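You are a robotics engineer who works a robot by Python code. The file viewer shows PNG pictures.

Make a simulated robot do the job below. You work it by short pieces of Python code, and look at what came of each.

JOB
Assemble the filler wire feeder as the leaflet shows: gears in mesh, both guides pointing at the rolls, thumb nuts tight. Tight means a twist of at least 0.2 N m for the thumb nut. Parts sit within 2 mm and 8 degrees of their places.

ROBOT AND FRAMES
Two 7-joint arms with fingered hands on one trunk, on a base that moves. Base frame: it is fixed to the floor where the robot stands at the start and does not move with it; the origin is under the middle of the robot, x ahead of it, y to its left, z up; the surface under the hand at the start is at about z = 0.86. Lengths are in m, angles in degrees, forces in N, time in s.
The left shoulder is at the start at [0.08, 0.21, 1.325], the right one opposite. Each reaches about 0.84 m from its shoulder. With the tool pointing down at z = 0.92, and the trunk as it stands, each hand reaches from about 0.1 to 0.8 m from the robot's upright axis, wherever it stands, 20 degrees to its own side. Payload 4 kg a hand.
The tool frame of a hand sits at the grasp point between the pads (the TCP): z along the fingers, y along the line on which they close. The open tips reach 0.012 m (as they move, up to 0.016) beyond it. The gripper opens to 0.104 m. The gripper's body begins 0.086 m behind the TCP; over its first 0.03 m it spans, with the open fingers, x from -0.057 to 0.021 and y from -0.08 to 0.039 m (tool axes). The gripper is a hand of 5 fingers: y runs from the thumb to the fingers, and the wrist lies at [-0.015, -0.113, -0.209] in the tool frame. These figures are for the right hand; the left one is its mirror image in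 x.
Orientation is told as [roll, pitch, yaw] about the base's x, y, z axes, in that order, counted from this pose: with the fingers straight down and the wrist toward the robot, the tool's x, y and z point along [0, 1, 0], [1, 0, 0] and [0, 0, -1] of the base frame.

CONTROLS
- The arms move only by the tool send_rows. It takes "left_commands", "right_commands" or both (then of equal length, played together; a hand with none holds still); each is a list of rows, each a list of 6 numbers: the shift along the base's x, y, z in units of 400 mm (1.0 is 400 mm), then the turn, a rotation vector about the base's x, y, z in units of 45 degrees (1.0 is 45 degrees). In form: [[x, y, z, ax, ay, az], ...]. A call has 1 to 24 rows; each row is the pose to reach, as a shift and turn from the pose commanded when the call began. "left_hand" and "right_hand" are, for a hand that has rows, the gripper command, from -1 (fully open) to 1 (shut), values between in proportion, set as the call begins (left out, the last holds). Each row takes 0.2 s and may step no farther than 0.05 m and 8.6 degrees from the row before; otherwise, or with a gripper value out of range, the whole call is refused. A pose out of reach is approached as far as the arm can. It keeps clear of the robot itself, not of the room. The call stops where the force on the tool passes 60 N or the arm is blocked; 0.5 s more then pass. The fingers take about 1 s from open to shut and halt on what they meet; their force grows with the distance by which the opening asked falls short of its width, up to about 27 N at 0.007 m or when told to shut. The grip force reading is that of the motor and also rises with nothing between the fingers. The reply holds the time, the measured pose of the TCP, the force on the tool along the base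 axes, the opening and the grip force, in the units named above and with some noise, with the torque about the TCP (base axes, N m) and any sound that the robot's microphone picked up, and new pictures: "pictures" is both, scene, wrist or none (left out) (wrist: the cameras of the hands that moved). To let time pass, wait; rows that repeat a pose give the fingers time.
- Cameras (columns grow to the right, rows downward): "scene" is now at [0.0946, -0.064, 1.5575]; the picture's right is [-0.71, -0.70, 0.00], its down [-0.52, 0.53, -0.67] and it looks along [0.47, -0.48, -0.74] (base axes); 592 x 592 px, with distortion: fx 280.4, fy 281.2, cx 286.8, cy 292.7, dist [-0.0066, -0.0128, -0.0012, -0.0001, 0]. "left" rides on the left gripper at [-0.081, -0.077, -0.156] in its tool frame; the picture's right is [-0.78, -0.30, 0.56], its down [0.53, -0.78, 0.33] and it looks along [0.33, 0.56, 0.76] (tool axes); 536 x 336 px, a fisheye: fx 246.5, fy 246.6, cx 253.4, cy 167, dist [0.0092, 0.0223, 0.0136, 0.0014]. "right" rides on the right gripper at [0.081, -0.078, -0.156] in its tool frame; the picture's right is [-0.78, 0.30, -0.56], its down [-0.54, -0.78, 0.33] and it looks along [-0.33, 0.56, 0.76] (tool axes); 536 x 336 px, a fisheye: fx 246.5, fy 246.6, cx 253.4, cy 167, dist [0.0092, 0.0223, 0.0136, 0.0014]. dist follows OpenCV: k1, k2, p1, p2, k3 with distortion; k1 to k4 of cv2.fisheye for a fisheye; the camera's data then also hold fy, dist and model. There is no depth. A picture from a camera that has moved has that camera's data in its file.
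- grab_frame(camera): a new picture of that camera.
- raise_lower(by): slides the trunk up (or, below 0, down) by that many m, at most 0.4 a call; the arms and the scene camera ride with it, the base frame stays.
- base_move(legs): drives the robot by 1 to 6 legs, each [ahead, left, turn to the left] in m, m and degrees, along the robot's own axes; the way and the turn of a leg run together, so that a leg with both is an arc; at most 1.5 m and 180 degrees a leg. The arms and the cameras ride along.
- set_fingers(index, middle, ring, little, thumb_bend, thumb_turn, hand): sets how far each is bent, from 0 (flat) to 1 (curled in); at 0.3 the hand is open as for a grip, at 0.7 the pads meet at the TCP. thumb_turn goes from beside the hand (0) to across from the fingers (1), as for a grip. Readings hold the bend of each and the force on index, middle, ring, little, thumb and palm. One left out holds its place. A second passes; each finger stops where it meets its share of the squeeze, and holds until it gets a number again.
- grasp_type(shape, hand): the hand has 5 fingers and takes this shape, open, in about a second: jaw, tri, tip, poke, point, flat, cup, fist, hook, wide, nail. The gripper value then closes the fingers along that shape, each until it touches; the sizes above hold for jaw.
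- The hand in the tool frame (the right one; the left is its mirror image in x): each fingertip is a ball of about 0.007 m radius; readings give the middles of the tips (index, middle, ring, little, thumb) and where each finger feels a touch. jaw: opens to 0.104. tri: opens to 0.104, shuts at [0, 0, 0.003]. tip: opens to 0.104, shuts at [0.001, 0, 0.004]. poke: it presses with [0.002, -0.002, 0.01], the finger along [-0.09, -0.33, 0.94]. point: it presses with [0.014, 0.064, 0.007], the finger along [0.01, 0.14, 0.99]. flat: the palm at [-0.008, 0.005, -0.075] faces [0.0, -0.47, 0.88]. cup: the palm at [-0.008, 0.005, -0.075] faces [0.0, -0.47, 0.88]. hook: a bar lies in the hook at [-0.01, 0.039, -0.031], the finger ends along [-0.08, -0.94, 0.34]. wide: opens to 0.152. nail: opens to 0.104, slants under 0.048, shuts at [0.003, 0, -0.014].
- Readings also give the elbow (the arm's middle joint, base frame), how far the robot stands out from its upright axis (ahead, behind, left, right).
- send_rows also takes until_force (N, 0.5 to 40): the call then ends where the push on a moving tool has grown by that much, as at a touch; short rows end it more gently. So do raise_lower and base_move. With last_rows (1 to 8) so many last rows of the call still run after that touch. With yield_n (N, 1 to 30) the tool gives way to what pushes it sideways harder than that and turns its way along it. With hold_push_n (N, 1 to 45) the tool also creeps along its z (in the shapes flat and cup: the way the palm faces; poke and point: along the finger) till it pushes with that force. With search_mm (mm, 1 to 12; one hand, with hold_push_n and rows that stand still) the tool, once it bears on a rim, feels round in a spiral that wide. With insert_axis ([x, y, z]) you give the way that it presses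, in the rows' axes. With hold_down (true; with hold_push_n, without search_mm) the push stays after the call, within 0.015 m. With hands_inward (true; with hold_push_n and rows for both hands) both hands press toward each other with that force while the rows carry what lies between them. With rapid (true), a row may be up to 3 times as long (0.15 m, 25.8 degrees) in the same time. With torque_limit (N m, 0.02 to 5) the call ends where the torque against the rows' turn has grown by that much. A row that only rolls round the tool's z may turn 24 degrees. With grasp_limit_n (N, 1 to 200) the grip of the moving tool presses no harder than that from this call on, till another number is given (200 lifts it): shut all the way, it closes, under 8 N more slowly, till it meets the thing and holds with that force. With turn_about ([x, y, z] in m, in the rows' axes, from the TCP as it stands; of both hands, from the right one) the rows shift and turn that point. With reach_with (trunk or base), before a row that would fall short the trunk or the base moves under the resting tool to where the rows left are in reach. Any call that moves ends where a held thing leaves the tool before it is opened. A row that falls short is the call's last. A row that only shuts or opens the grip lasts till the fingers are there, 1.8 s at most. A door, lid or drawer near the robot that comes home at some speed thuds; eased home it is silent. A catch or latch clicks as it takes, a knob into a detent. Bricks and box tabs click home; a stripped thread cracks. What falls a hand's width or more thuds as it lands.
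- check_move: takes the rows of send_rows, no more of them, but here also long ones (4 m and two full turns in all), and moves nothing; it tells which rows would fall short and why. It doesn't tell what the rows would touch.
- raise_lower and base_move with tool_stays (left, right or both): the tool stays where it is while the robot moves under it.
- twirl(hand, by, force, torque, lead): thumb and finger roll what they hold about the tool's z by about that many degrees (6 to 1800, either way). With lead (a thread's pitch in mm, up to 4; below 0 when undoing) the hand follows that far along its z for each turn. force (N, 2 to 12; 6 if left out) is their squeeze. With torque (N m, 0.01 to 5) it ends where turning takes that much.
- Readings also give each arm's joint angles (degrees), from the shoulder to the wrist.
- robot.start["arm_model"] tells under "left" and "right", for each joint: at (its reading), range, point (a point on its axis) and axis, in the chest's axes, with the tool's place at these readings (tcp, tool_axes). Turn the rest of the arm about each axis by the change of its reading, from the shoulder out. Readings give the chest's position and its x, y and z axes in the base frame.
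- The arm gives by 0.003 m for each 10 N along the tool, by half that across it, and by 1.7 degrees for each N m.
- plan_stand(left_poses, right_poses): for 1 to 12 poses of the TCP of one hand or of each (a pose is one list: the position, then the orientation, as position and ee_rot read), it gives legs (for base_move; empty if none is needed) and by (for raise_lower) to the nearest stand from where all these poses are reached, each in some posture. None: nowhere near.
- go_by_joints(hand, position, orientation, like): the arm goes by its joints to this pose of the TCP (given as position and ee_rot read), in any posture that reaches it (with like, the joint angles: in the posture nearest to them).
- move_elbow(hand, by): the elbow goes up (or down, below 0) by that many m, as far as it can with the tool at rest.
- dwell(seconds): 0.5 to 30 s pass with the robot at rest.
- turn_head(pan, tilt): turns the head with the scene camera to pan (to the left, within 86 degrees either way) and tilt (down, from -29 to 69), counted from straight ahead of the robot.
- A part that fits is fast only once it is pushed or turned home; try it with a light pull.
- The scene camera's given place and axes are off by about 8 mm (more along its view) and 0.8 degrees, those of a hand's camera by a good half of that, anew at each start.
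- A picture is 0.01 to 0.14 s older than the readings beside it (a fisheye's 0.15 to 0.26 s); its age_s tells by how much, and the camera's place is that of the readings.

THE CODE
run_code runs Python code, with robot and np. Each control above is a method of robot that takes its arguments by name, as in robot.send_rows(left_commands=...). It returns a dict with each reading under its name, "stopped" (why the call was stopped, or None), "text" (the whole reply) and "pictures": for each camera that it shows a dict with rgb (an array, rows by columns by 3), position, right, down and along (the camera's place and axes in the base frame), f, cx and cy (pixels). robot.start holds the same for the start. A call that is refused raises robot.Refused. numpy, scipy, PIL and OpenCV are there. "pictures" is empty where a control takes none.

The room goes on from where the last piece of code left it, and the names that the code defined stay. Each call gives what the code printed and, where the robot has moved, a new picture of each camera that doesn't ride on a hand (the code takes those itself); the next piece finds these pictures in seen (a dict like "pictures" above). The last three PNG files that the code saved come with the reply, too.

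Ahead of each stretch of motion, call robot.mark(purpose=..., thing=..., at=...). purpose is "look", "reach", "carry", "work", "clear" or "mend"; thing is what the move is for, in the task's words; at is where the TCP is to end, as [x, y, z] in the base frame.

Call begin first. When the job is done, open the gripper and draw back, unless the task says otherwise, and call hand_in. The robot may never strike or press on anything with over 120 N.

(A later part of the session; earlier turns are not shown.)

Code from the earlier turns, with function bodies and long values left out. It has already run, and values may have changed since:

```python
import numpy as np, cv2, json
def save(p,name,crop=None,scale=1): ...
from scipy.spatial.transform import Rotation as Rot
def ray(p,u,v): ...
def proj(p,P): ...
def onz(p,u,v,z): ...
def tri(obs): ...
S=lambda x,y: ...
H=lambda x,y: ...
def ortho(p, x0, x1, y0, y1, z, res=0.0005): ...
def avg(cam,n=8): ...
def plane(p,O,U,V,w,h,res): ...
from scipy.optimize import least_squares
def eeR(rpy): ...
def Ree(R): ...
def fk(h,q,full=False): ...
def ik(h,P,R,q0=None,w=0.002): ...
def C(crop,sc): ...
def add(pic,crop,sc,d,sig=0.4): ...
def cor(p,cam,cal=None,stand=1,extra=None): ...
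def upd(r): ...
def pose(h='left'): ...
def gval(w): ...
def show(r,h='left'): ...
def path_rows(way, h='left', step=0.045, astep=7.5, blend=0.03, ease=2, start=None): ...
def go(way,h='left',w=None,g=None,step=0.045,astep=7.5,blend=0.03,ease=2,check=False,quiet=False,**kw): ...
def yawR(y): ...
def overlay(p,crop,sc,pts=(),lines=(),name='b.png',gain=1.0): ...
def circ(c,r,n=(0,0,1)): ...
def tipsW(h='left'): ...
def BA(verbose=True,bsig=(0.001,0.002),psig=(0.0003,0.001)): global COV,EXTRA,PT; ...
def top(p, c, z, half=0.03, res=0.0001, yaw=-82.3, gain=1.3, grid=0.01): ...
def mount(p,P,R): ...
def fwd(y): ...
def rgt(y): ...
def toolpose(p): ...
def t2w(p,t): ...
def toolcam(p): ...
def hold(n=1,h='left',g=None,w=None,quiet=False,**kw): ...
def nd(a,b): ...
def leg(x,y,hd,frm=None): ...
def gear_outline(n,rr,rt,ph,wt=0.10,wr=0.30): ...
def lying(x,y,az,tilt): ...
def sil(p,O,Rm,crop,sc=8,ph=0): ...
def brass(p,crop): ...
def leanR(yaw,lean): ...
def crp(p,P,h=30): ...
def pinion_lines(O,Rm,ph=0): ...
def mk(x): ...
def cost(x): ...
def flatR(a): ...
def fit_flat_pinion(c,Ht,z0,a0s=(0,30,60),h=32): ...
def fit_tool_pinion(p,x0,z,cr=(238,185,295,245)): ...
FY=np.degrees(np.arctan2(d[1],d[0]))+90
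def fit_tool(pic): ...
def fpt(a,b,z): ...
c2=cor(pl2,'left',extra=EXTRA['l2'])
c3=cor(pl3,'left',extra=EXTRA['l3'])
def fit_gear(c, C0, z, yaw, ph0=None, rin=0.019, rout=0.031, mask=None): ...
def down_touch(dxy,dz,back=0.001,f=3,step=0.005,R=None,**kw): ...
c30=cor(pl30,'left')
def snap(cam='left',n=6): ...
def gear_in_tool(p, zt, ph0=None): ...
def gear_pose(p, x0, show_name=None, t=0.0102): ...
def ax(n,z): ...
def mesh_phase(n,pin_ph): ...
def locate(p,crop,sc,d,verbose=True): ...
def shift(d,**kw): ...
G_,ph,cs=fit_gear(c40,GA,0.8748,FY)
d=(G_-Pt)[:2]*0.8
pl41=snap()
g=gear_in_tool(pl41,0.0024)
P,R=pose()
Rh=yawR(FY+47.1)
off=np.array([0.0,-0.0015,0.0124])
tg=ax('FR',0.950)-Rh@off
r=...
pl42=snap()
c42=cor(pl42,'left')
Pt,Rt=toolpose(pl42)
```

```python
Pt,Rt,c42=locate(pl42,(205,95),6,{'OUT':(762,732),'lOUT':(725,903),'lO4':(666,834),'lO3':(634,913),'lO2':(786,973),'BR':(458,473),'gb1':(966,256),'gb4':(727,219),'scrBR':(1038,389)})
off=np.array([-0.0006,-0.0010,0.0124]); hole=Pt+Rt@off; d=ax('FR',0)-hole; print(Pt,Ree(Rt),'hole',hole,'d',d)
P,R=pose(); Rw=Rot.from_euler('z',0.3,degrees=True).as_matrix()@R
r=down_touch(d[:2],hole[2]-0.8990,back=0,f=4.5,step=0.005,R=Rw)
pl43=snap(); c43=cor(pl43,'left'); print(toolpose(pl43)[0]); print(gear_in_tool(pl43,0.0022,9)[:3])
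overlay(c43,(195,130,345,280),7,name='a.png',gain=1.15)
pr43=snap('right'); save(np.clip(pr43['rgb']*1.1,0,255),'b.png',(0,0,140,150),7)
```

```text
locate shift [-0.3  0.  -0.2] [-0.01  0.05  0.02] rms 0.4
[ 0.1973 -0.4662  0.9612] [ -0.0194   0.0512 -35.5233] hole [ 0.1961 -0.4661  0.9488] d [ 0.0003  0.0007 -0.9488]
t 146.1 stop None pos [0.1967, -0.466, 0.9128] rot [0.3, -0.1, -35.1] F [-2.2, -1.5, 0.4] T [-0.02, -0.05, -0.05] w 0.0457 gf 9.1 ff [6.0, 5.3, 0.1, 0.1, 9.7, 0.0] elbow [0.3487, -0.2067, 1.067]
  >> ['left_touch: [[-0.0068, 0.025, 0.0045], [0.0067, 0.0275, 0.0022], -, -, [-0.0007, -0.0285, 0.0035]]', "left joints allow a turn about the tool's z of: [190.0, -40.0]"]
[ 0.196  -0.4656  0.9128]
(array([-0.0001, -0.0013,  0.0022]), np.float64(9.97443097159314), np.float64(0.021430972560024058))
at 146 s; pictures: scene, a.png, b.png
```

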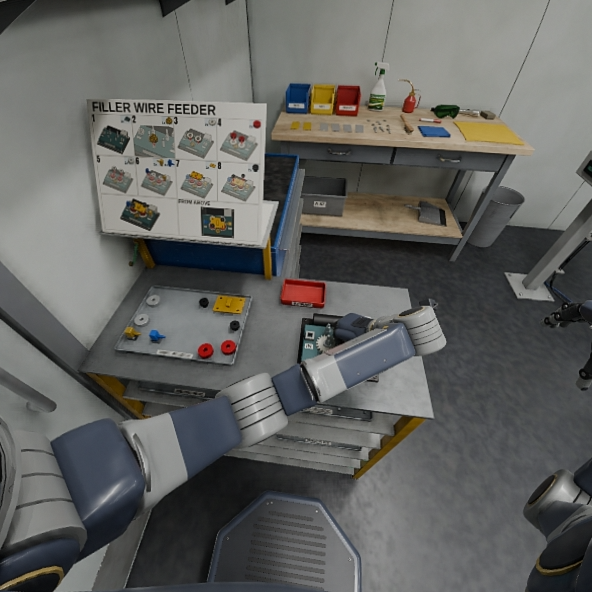

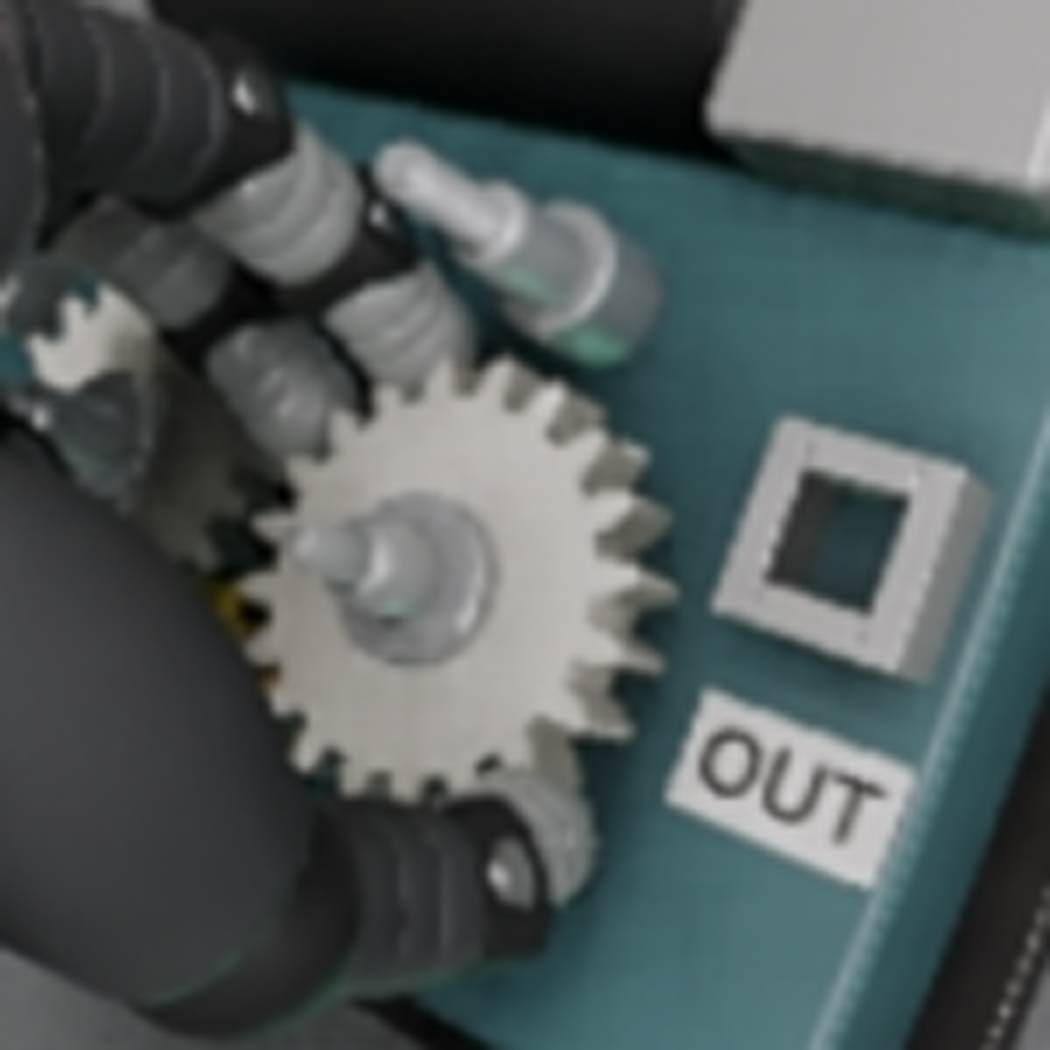

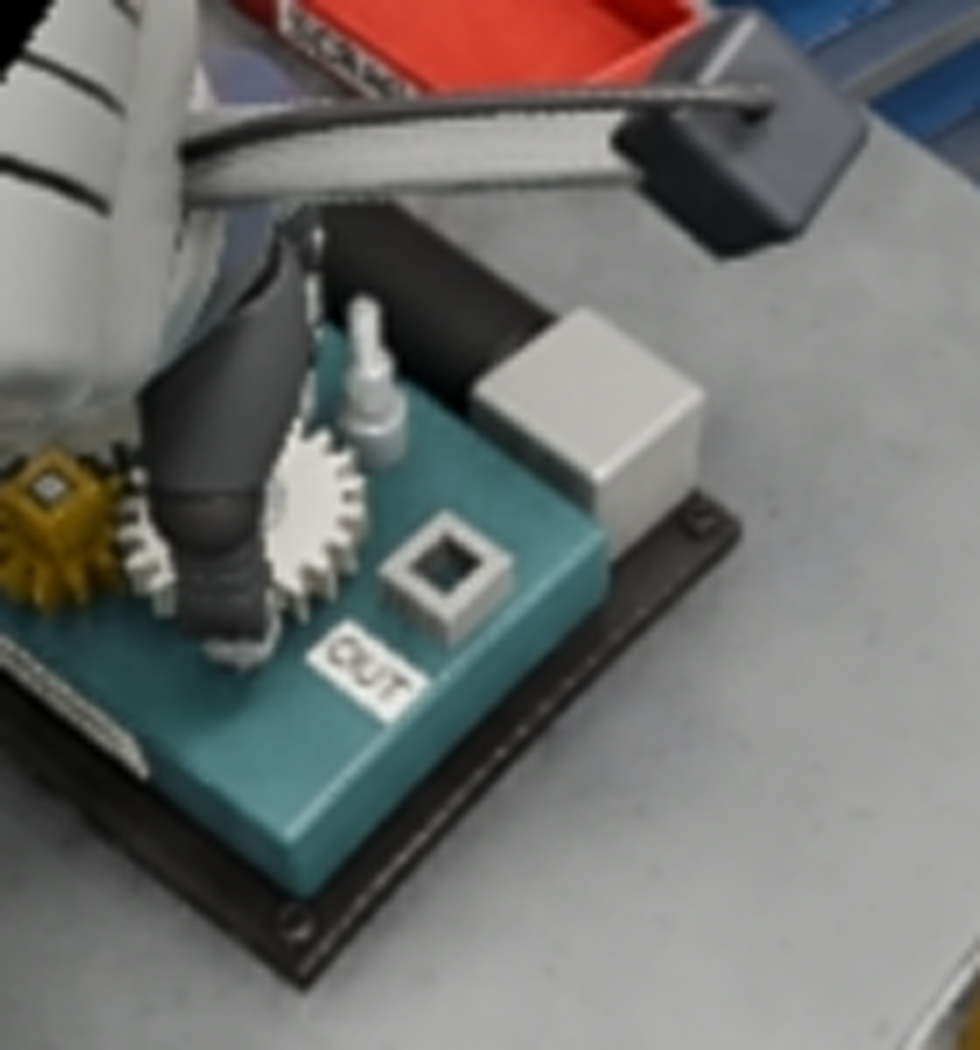

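```python
P,R=pose(); robot.mark(purpose='clear',thing='second white gear',at=[float(P[0]),float(P[1]),0.975])
r=upd(robot.send_rows(left_commands=[[0,0,0.0012/0.4,0,0,0]]*2,left_hand=gval(0.057))); show(r); print(r['left_fingertips'])
from scipy.ndimage import map_coordinates
def fit_disc(c,C0,z,radii,chan,sign,skip=None,span=0.003):
    # edge fit of concentric circles on the plane z; sign: +1 where chan rises outward
    img=chan(np.asarray(c['rgb'],float)); C_=np.array([C0[0],C0[1],z]); radii=list(radii)
    for it in range(3):
        pts=[]
        for j,(rad,sg) in enumerate(zip(radii,sign)):
            for a in np.arange(0,360,6):
                u=fwd(a)
                if skip is not None and skip(j,a): continue
                rs=rad+np.arange(-span,span+1e-9,0.0001)*(1 if it==0 else 0.6); uv=proj(c,C_+rs[:,None]*u)
                v=map_coordinates(img,[uv[:,1],uv[:,0]],order=3,mode='nearest'); g=np.gradient(v)*sg; k=np.argmax(g)
                if 2<k<len(rs)-3: pts.append((j,*(C_+rs[k]*u)[:2],g[k]))
        pts=np.array(pts); J=pts[:,0].astype(int); w=np.sqrt(np.clip(pts[:,3]/np.median(pts[:,3]),0,1.5))
        o=least_squares(lambda x:w*(np.hypot(pts[:,1]-x[0],pts[:,2]-x[1])-x[2:][J])*1000,[C_[0],C_[1],*radii],loss='cauchy',f_scale=0.25,x_scale=0.001)
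        C_[:2]=o.x[:2]; radii=list(o.x[2:])
    return C_,np.array(radii)
RED=lambda a:a[...,0]; 
for n,cs_ in (('red2',(c2,c3,c30)),('red1',(c2,c3,c30))):
    for c in cs_: print(n,fit_disc(c,PT[n],0.8771,[0.005,0.020],RED,[1,-1]))
R2=PT['red2']; yw=FY
way=[(P+[0,0,0.064],None),(np.array([0.30,-0.445,0.98]),yawR(FY+25)),(np.array([R2[0]-0.03,R2[1],0.94]),yawR(yw)),(np.array([R2[0],R2[1],0.903]),yawR(yw))]
if r['left_finger forces'][4]<0.8:
    robot.mark(purpose='reach',thing='first red roll',at=[float(R2[0]),float(R2[1]),0.878])
    r=upd(robot.send_rows(left_commands=[[0,0,0.003/0.4,0,0,0]]+path_rows(way,blend=0.03))); show(r)
    pl44=snap(); c44=cor(pl44,'left'); Pt,Rt=toolpose(pl44); G_,rad=fit_disc(c44,R2,0.8771,[0.005,0.020],RED,[1,-1]); print(Pt,G_,rad,'in tool',Rt.T@(G_-Pt))
    overlay(c44,(205,140,365,290),7,[G_],[circ(G_,q) for q in rad],name='a.png',gain=1.15)
    pr44=snap('right'); save(np.clip(pr44['rgb']*1.1,0,255),'b.png',(0,20,120,140),8)
```

```text
t 146.9 stop None pos [0.1969, -0.4655, 0.913] rot [0.3, -0.1, -35.1] F [-3.0, -0.3, 0.5] T [-0.01, -0.06, -0.09] w 0.0528 gf 0.1 ff [0.0, 2.8, 0.0, 0.0, 0.0, 0.0] elbow [0.3515, -0.208, 1.0644]
  >> ['left_touch: [-, [0.0137, 0.0384, 0.0032], -, -, -]', "left joints allow a turn about the tool's z of: [190.0, -40.0]"]
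[[-0.01, 0.0327, 0.0045], [0.0079, 0.0318, 0.0044], [0.0258, -0.0037, -0.0663], [0.0373, -0.0047, -0.0717], [0.0002, -0.0367, 0.0027]]
red2 (array([ 0.5022, -0.4028,  0.8771]), array([0.0056, 0.019 ]))
red2 (array([ 0.502 , -0.4026,  0.8771]), array([0.0055, 0.0189]))
red2 (array([ 0.502 , -0.4027,  0.8771]), array([0.0057, 0.0188]))
red1 (array([ 0.5548, -0.3778,  0.8771]), array([0.0057, 0.019 ]))
red1 (array([ 0.5546, -0.3778,  0.8771]), array([0.0056, 0.0193]))
red1 (array([ 0.5549, -0.3777,  0.8771]), array([0.0058, 0.0186]))
t 150.0 stop None pos [0.5028, -0.4038, 0.9028] rot [-0.1, 0.1, -82.4] F [1.1, 0.9, 0.2] T [-0.01, 0.02, 0.01] w 0.0574 gf 0.1 ff [0.0, 0.0, 0.0, 0.0, 0.0, 0.0] elbow [0.4656, -0.0231, 0.9777]
  >> ["left joints allow a turn about the tool's z of: [200.0, -80.0]"]
[ 0.5032 -0.4029  0.9028] [ 0.5016 -0.4013  0.8771] [0.0053 0.019 ] in tool [-0.0012 -0.0017  0.0257]
at 150 s; pictures: scene, a.png, b.png
```

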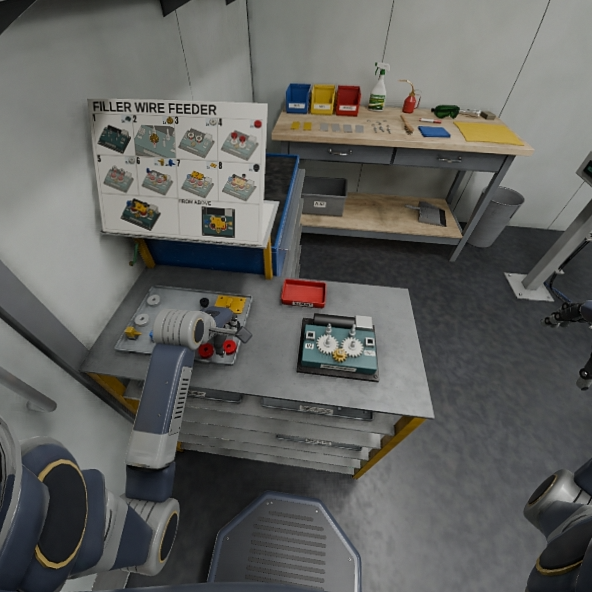

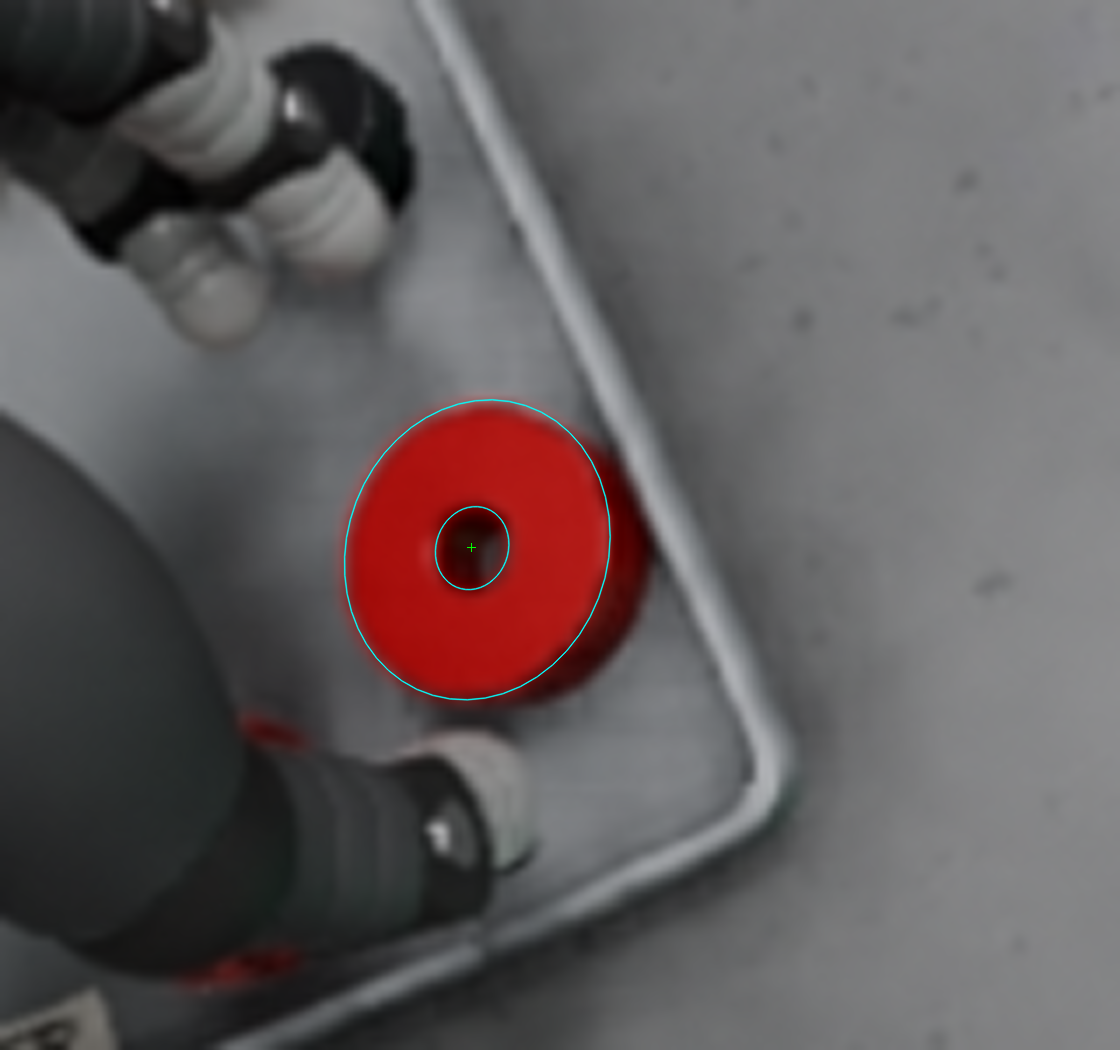

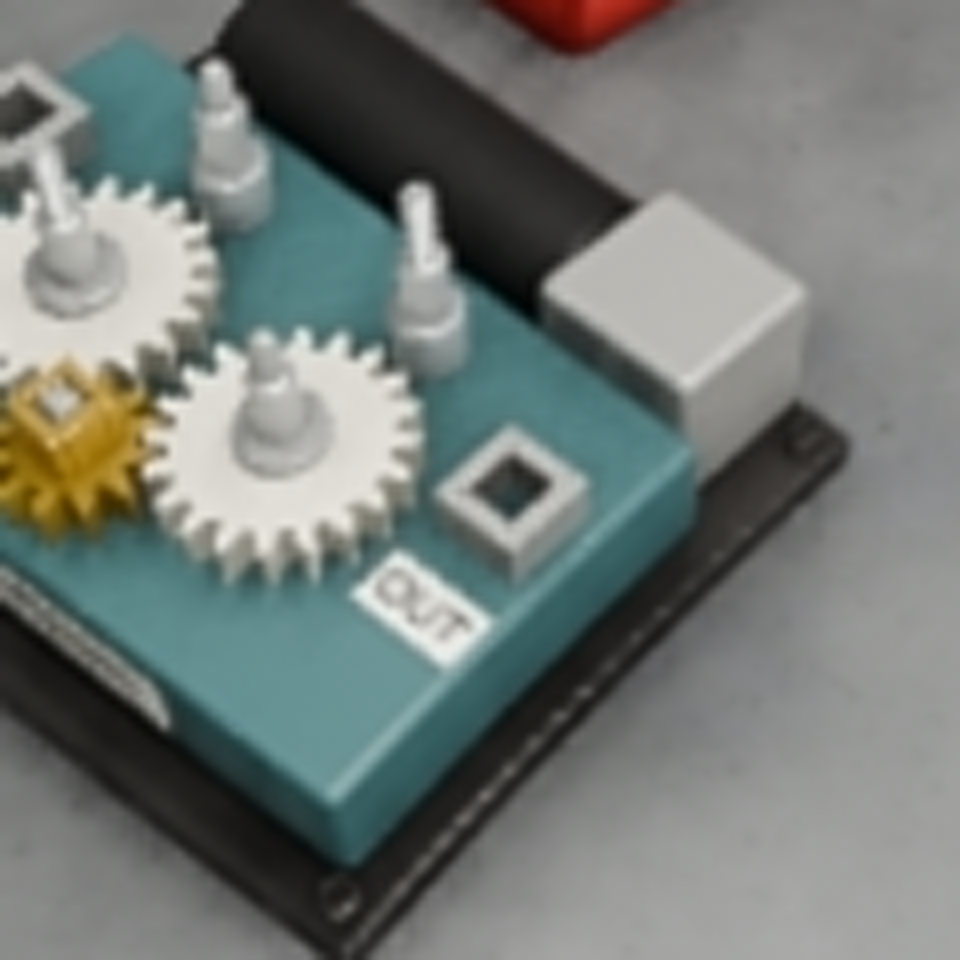

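```python
d=(G_-Pt)[:2]*0.8+0.001*fwd(FY)[:2]
r=down_touch(d,Pt[2]-0.873,back=0.0015,left_hand=gval(0.046))
def close(lim=9,n=3,up=0.0):
    r=upd(robot.send_rows(left_commands=[[0,0,up/0.4,0,0,0]]*n,left_hand=1,grasp_limit_n=lim)); show(r); print(r['left_fingertips']); return r
r=close()
def toolview(p):
    tc=toolcam(p); M=np.array([[0,1,0],[1,0,0],[0,0,-1.]]); q=dict(tc)
    for k in ('position','right','down','along'): q[k]=M@np.array(tc[k])
    return q
def disc_in_tool(p,zt,radii,chan,sign,xy=(0,0),name='a.png',skip=None):
    q=toolview(p); G,rad=fit_disc(q,[xy[1],xy[0]],-zt,radii,chan,sign,skip=skip)
    if name: overlay(q,(220,165,310,255),10,[G],[circ(G,v) for v in rad],name=name,gain=1.2)
    return np.array([G[1],G[0],zt]),rad
pl45=snap(); print(toolpose(pl45)[0],disc_in_tool(pl45,0.0005,[0.0053,0.019],RED,[1,-1]))
```

```text
t 152.0 stop stopped in row 7 (left hand): the force on the tool changed by as much as was asked; the commanded pose now lies on the row's line, as far along as the tool got pos [0.5041, -0.4029, 0.8766] rot [-0.1, 0.1, -82.4] F [0.1, -0.1, 1.0] T [-0.03, -0.04, 0.03] w 0.0461 gf 0.0 ff [0.6, 0.2, 0.0, 0.0, 0.3, 0.1] elbow [0.4552, -0.0119, 0.9757]
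  >> ['left_touch: [[-0.0129, 0.0312, 0.012], -, -, -, [-0.0046, -0.035, 0.012]]', "left joints allow a turn about the tool's z of: [200.0, -90.0]", "stopped in row 7 (left hand): the force on the tool changed by as much as was asked; the commanded pose now lies on the row's line, as far along as the tool got"]
t 153.2 stop None pos [0.502, -0.4036, 0.8751] rot [-0.1, 0.1, -82.4] F [-0.8, 0.1, 2.5] T [0.05, 0.01, -0.01] w 0.0327 gf 6.3 ff [4.2, 2.7, 0.1, 0.0, 7.8, 0.0] elbow [0.4555, -0.0122, 0.9739]
  >> ['left_mean force: [-0.13, -0.06, 1.05]', 'left_touch: [[-0.0086, 0.018, 0.0044], [0.0069, 0.016, 0.0027], -, -, [-0.0024, -0.019, 0.004]]', 'right_mean force: [-0.09, -0.17, -0.12]', "left joints allow a turn about the tool's z of: [200.0, -90.0]"]
[[-0.0096, 0.0219, 0.0045], [0.0091, 0.0209, 0.003], [0.0253, -0.0078, -0.058], [0.0363, -0.0077, -0.064], [0.0, -0.0239, 0.0022]]
[ 0.5021 -0.4002  0.8759] (array([-0.0001, -0.0013,  0.0005]), array([0.0052, 0.0191]))
at 153 s; pictures: scene, a.png
```

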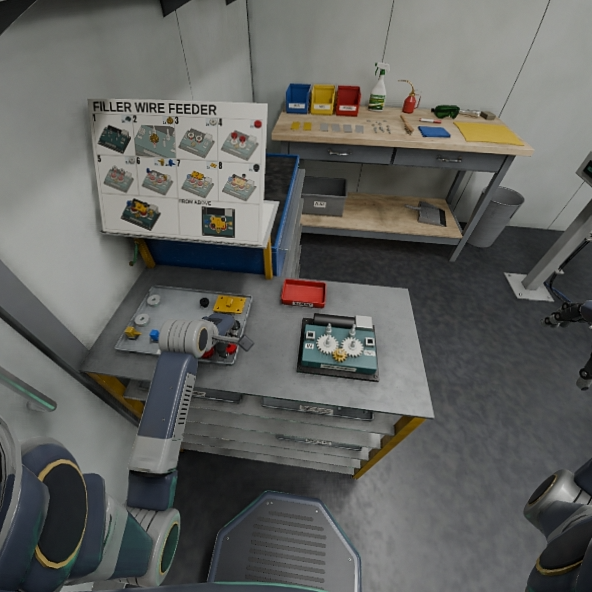

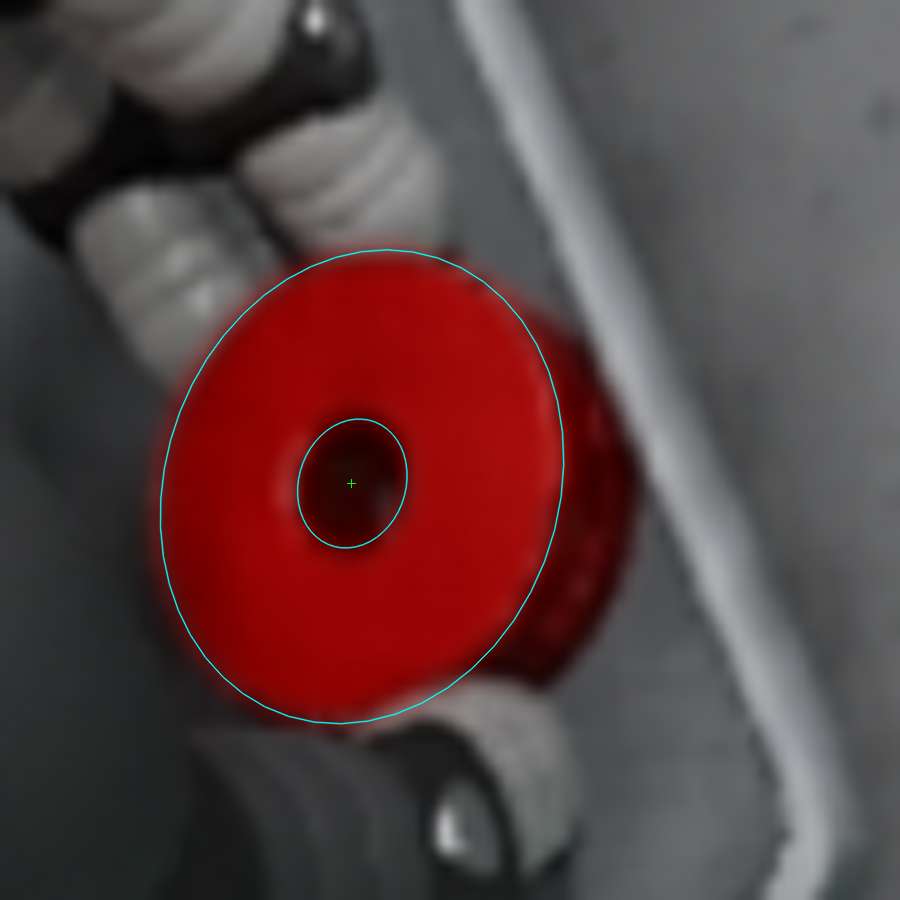

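```python
P,R=pose(); robot.mark(purpose='carry',thing='first red roll',at=[float(PT['FR'][0]),float(PT['FR'][1]),0.926])
Rh=yawR(FY-90); off=np.array([-0.0006,-0.0018,0.0118]); tg=ax('FR',0.950)-Rh@off
r=go([(P+[0,0,0.045],None),(np.array([0.36,-0.435,0.972]),yawR(FY-50)),(tg+[0.025,0.003,0.01],Rh),(tg,Rh)],step=0.035,ease=3,blend=0.03); print(r['left_fingertips'],r['left_joint angles'])
pl46=snap(); c46=cor(pl46,'left'); Pt,Rt=toolpose(pl46); print(Pt,Ree(Rt)); print(disc_in_tool(pl46,-0.0008,[0.0053,0.019],RED,[1,-1],name='b.png'))
MK=['shaft','FL','FR','BL','BR','IN','OUT','lIN','lOUT','lO1','lO2','lO3','lO4','lI1','lI2','lI3','lI4','gb1','gb2','gb4','scrBR','scrFR']
def marks(c,crop=(180,80,420,300),sc=5,name='a.png'):
    overlay(c,crop,sc,[PT[k] for k in MK],name=name,gain=1.15); f=lambda P:((proj(c,P)[0]-crop[:2]+.5)*sc-.5).round().astype(int).tolist()
    print({k:f(PT[k]) for k in MK if 0<f(PT[k])[0]<(crop[2]-crop[0])*sc and 0<f(PT[k])[1]<(crop[3]-crop[1])*sc})
marks(c46)
```

```text
t 157.1 stop None pos [0.1956, -0.4664, 0.9625] rot [-0.2, 0.0, -172.3] F [0.0, -1.4, -1.6] T [0.02, 0.02, -0.01] w 0.0303 gf 8.9 ff [4.8, 3.6, 0.1, 0.0, 8.2, 0.0] elbow [0.4588, -0.2296, 1.0633]
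  >> ['left_touch: [[-0.008, 0.0171, 0.0039], [0.0068, 0.0161, 0.0042], -, -, [-0.002, -0.0188, 0.0034]]', "left joints allow a turn about the tool's z of: [60.0, -180.0]"]
[[-0.0096, 0.0219, 0.0045], [0.0079, 0.021, 0.0041], [0.0249, -0.0047, -0.0645], [0.0372, -0.0045, -0.07], [-0.001, -0.0243, 0.0033]] [-7.8, 48.4, -32.5, 66.3, 53.3, -83.8, -48.3]
[ 0.196  -0.4667  0.9632] [  -0.2846    0.1117 -172.3461]
(array([-0.0013,  0.0003, -0.0008]), array([0.0052, 0.0196]))
{'shaft': [686, 778], 'FL': [566, 1011], 'FR': [457, 685], 'BL': [389, 1086], 'BR': [269, 779], 'OUT': [377, 568], 'lOUT': [502, 522], 'lO1': [458, 488], 'lO2': [504, 457], 'lO3': [550, 556], 'lO4': [499, 587], 'gb1': [120, 697], 'gb2': [229, 627], 'gb4': [160, 852], 'scrBR': [226, 687], 'scrFR': [695, 387]}
at 157 s; pictures: scene, b.png, a.png
```

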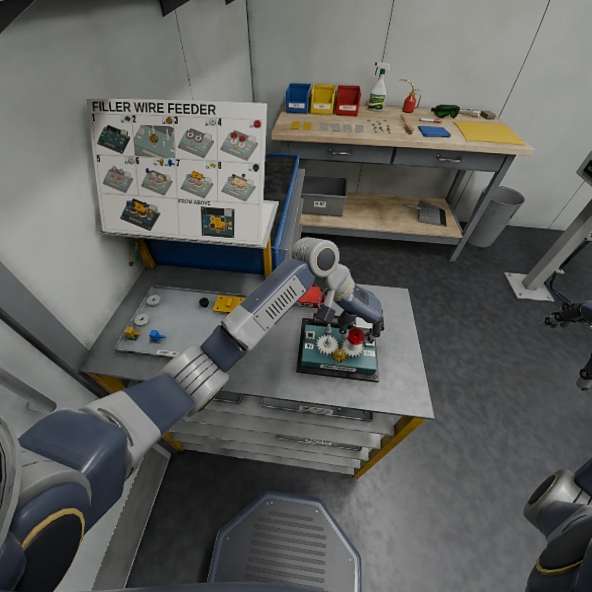

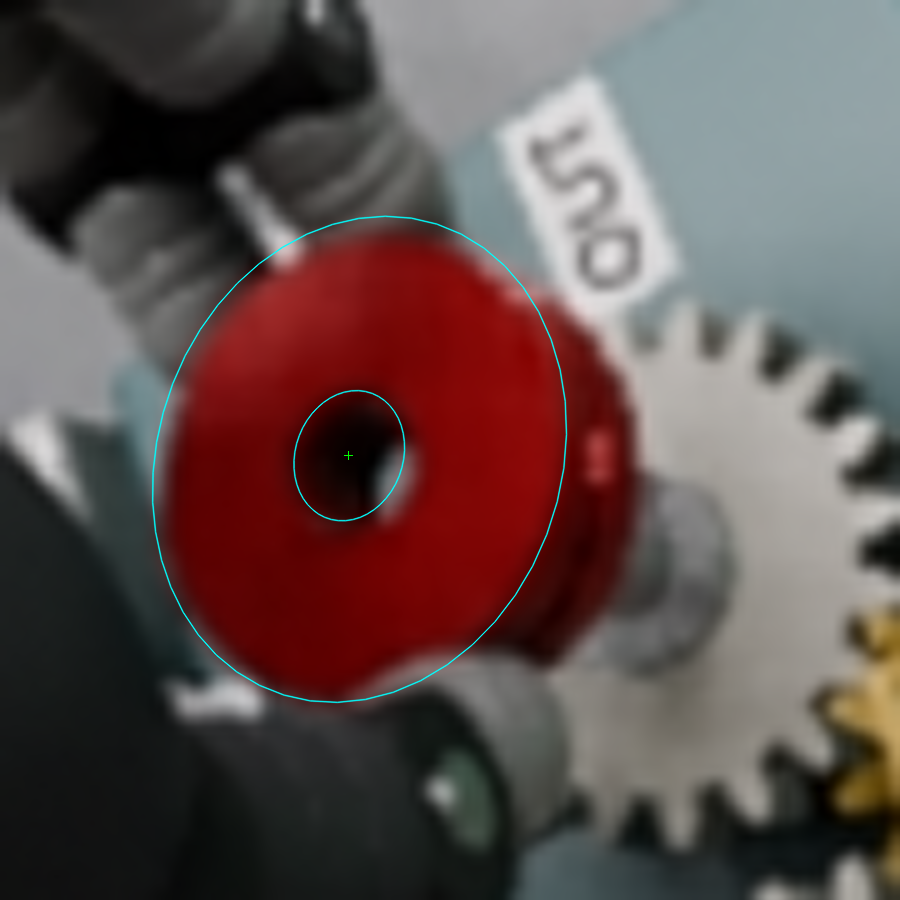

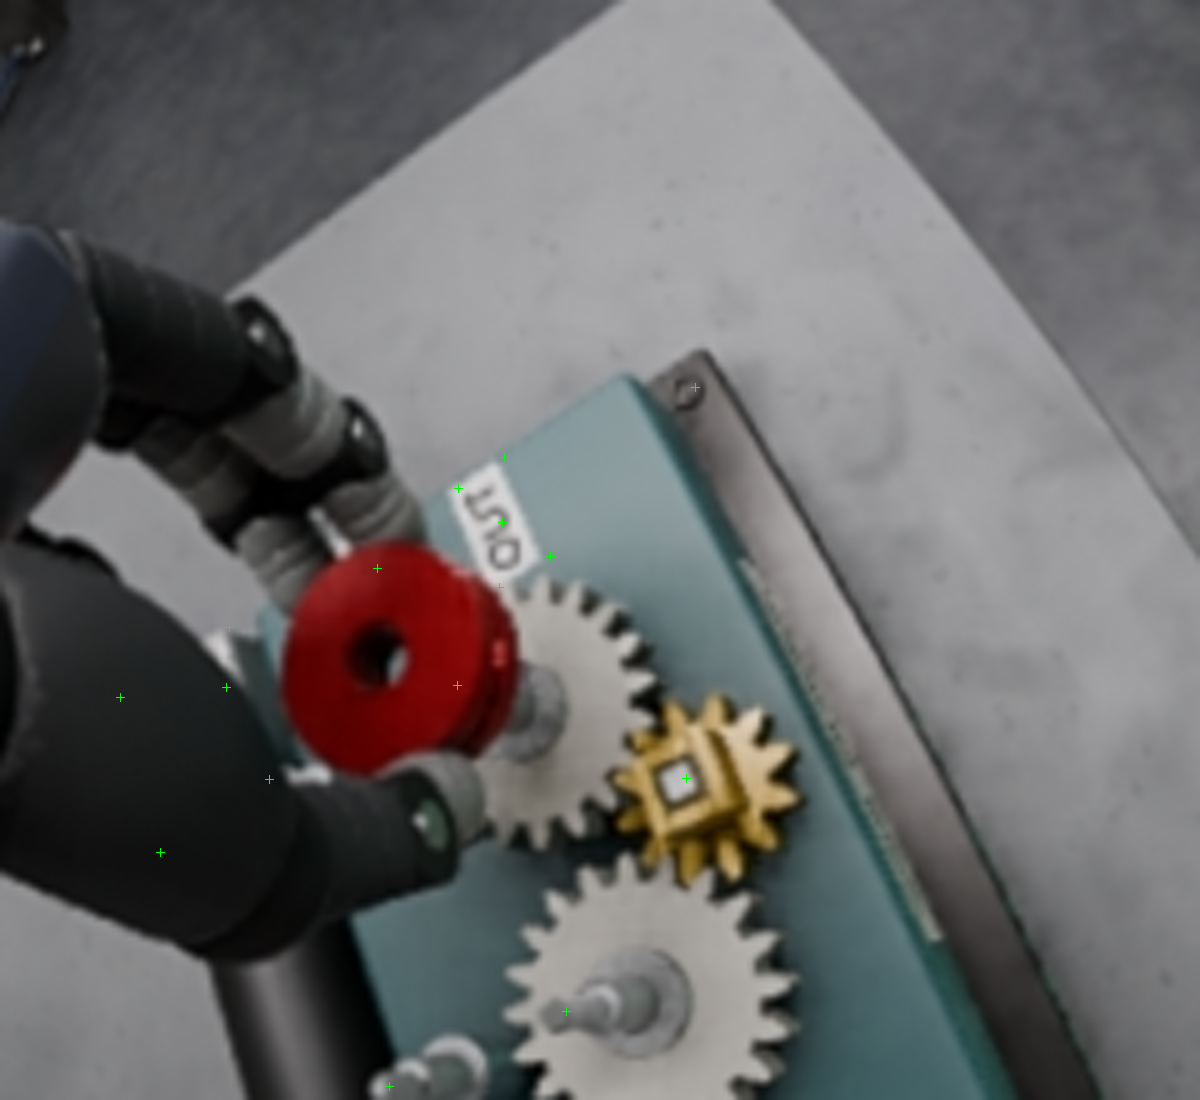

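```python
REDN=lambda a:a[...,0]-0.5*(a[...,1]+a[...,2])
off,rad=disc_in_tool(pl46,-0.0008,[0.0055,0.019],REDN,[1,-1],xy=(-0.0015,-0.001),name='b.png'); print(off,rad)
Pt,Rt,c46=locate(pl46,(180,80),5,{'shaft':(678,784),'lO1':(448,493),'lO2':(495,462),'lO3':(541,561),'lOUT':(494,527),'scrFR':(686,392),'FL':(556,1016),'BL':(383,1088)})
off[2]=0.0118; hole=Pt+Rt@off; d=ax('FR',0)-hole; print(Pt,Ree(Rt),'hole',hole,'d',d)
if abs(off[0]+0.0016)<0.001 and abs(off[1]+0.0012)<0.001:
    r=down_touch(d[:2],hole[2]-0.9125,back=0,f=4.5,step=0.005)
    pl47=snap(); c47=cor(pl47,'left'); print(toolpose(pl47)[0]); overlay(c47,(205,140,355,290),7,name='a.png',gain=1.25)
```

```text
[-0.0015 -0.0005 -0.0008] [0.0054 0.0187]
locate shift [-0.3  1.9  0. ] [ 0.05 -0.07 -0.1 ] rms 0.2
[ 0.1956 -0.4648  0.9633] [  -0.3253    0.1909 -172.4444] hole [ 0.1959 -0.4631  0.9515] d [ 0.0005 -0.0023 -0.9515]
t 159.1 stop None pos [0.1963, -0.4674, 0.9251] rot [-0.1, -0.1, -172.3] F [0.1, 0.1, 2.4] T [0.01, 0.0, 0.01] w 0.0307 gf 9.2 ff [4.9, 3.9, 0.0, 0.0, 8.7, 0.1] elbow [0.4634, -0.2201, 1.0517]
  >> ['left_touch: [[-0.0087, 0.0168, 0.0034], [0.0073, 0.0156, 0.0036], -, -, [-0.0016, -0.0186, 0.0029]]', "left joints allow a turn about the tool's z of: [50.0, -180.0]"]
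[ 0.1955 -0.4676  0.925 ]
at 159 s; pictures: scene, b.png, a.png
```

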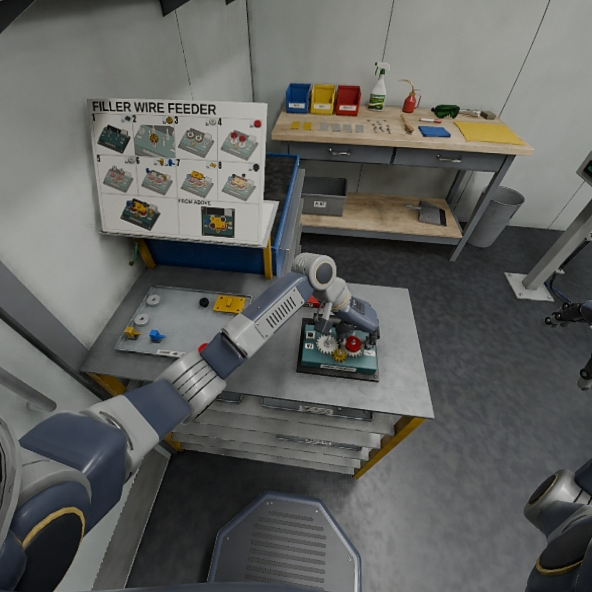

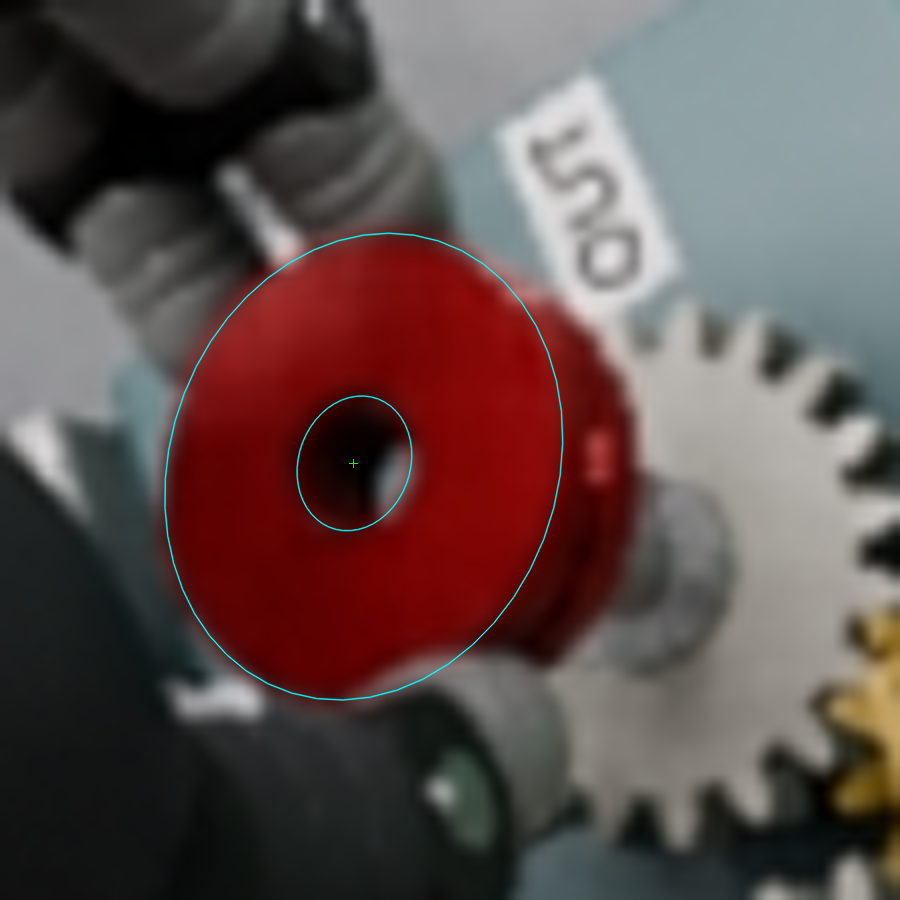

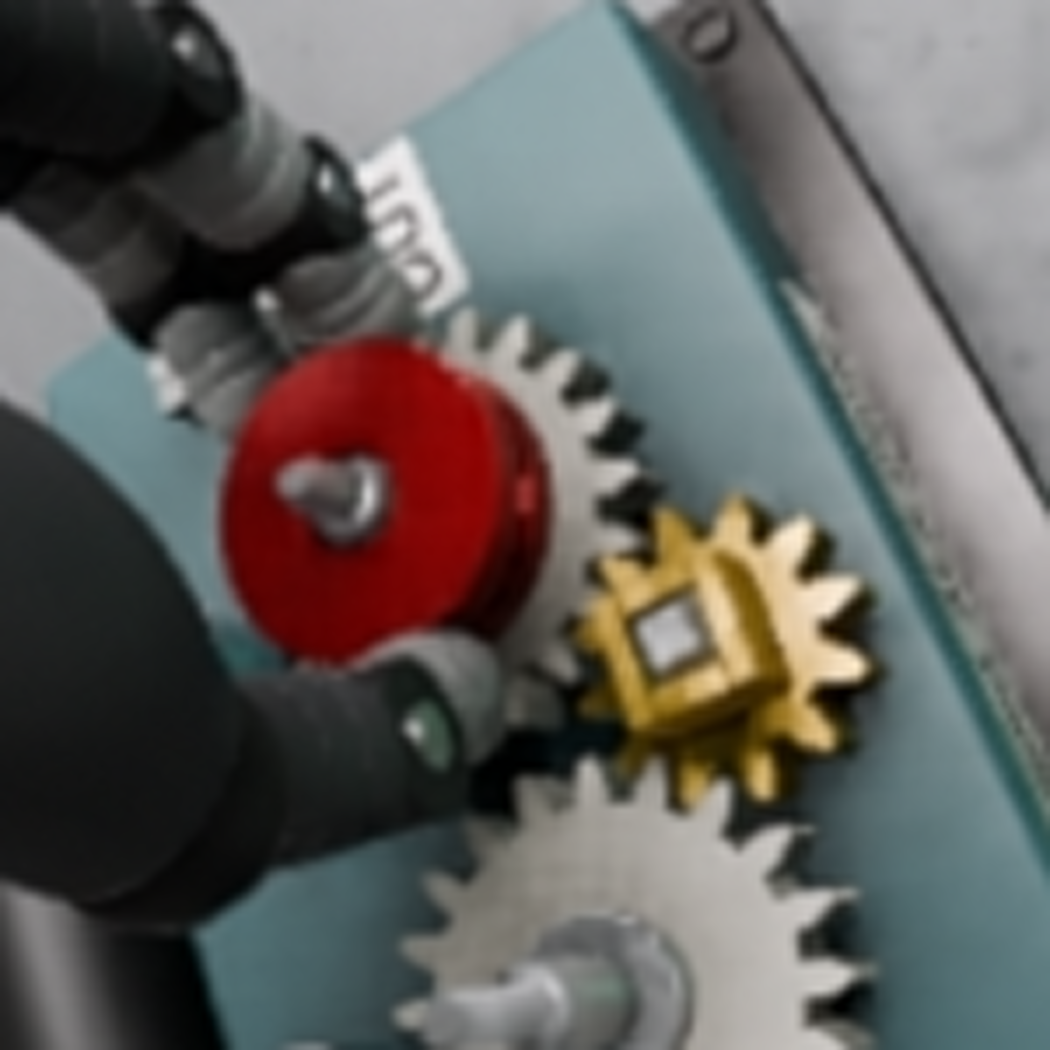

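```python
def release(w,thing,up=0.001,n=2):
    P,R=pose(); robot.mark(purpose='clear',thing=thing,at=[float(P[0]),float(P[1]),0.98])
    r=upd(robot.send_rows(left_commands=[[0,0,up/0.4,0,0,0]]*n,left_hand=gval(w))); show(r); return r
r=release(0.050,'first red roll')
P,R=pose(); R1=PT['red1']; yw=FY-75
way=[(np.array([P[0],P[1],0.977]),None),(np.array([0.33,-0.43,0.978]),yawR(yw)),(np.array([R1[0]-0.03,R1[1],0.935]),yawR(yw)),(np.array([R1[0],R1[1],0.903]),yawR(yw))]
if max(r['left_finger forces'])<1.0:
    robot.mark(purpose='reach',thing='second red roll',at=[float(R1[0]),float(R1[1]),0.877])
    r=go(way,blend=0.025)
    pl48=snap(); c48=cor(pl48,'left'); Pt,Rt=toolpose(pl48); G_,rad=fit_disc(c48,R1,0.8771,[0.0055,0.019],REDN,[1,-1]); print(Pt,G_,rad,'in tool',Rt.T@(G_-Pt))
    overlay(c48,(205,140,365,290),7,[G_],[circ(G_,q) for q in rad],name='a.png',gain=1.15)
```

```text
t 159.9 stop None pos [0.1962, -0.4689, 0.9239] rot [-0.2, 0.0, -172.3] F [1.3, 0.0, 0.8] T [0.01, 0.0, -0.04] w 0.0383 gf 0.0 ff [0.1, 0.1, 0.0, 0.0, 0.0, 0.0] elbow [0.4634, -0.2201, 1.0517]
  >> ["left joints allow a turn about the tool's z of: [50.0, -180.0]"]
t 163.4 stop None pos [0.5521, -0.3775, 0.9028] rot [0.0, -0.1, -157.4] F [0.0, 0.6, 0.6] T [0.02, -0.01, 0.0] w 0.0495 gf 0.1 ff [0.1, 0.0, 0.1, 0.0, 0.0, 0.0] elbow [0.5512, -0.089, 1.0036]
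  >> ["left joints allow a turn about the tool's z of: [130.0, -160.0]"]
[ 0.5541 -0.3758  0.902 ] [ 0.5543 -0.3765  0.8771] [0.005  0.0187] in tool [0.0007 0.0001 0.0249]
at 163 s; pictures: scene, a.png
```

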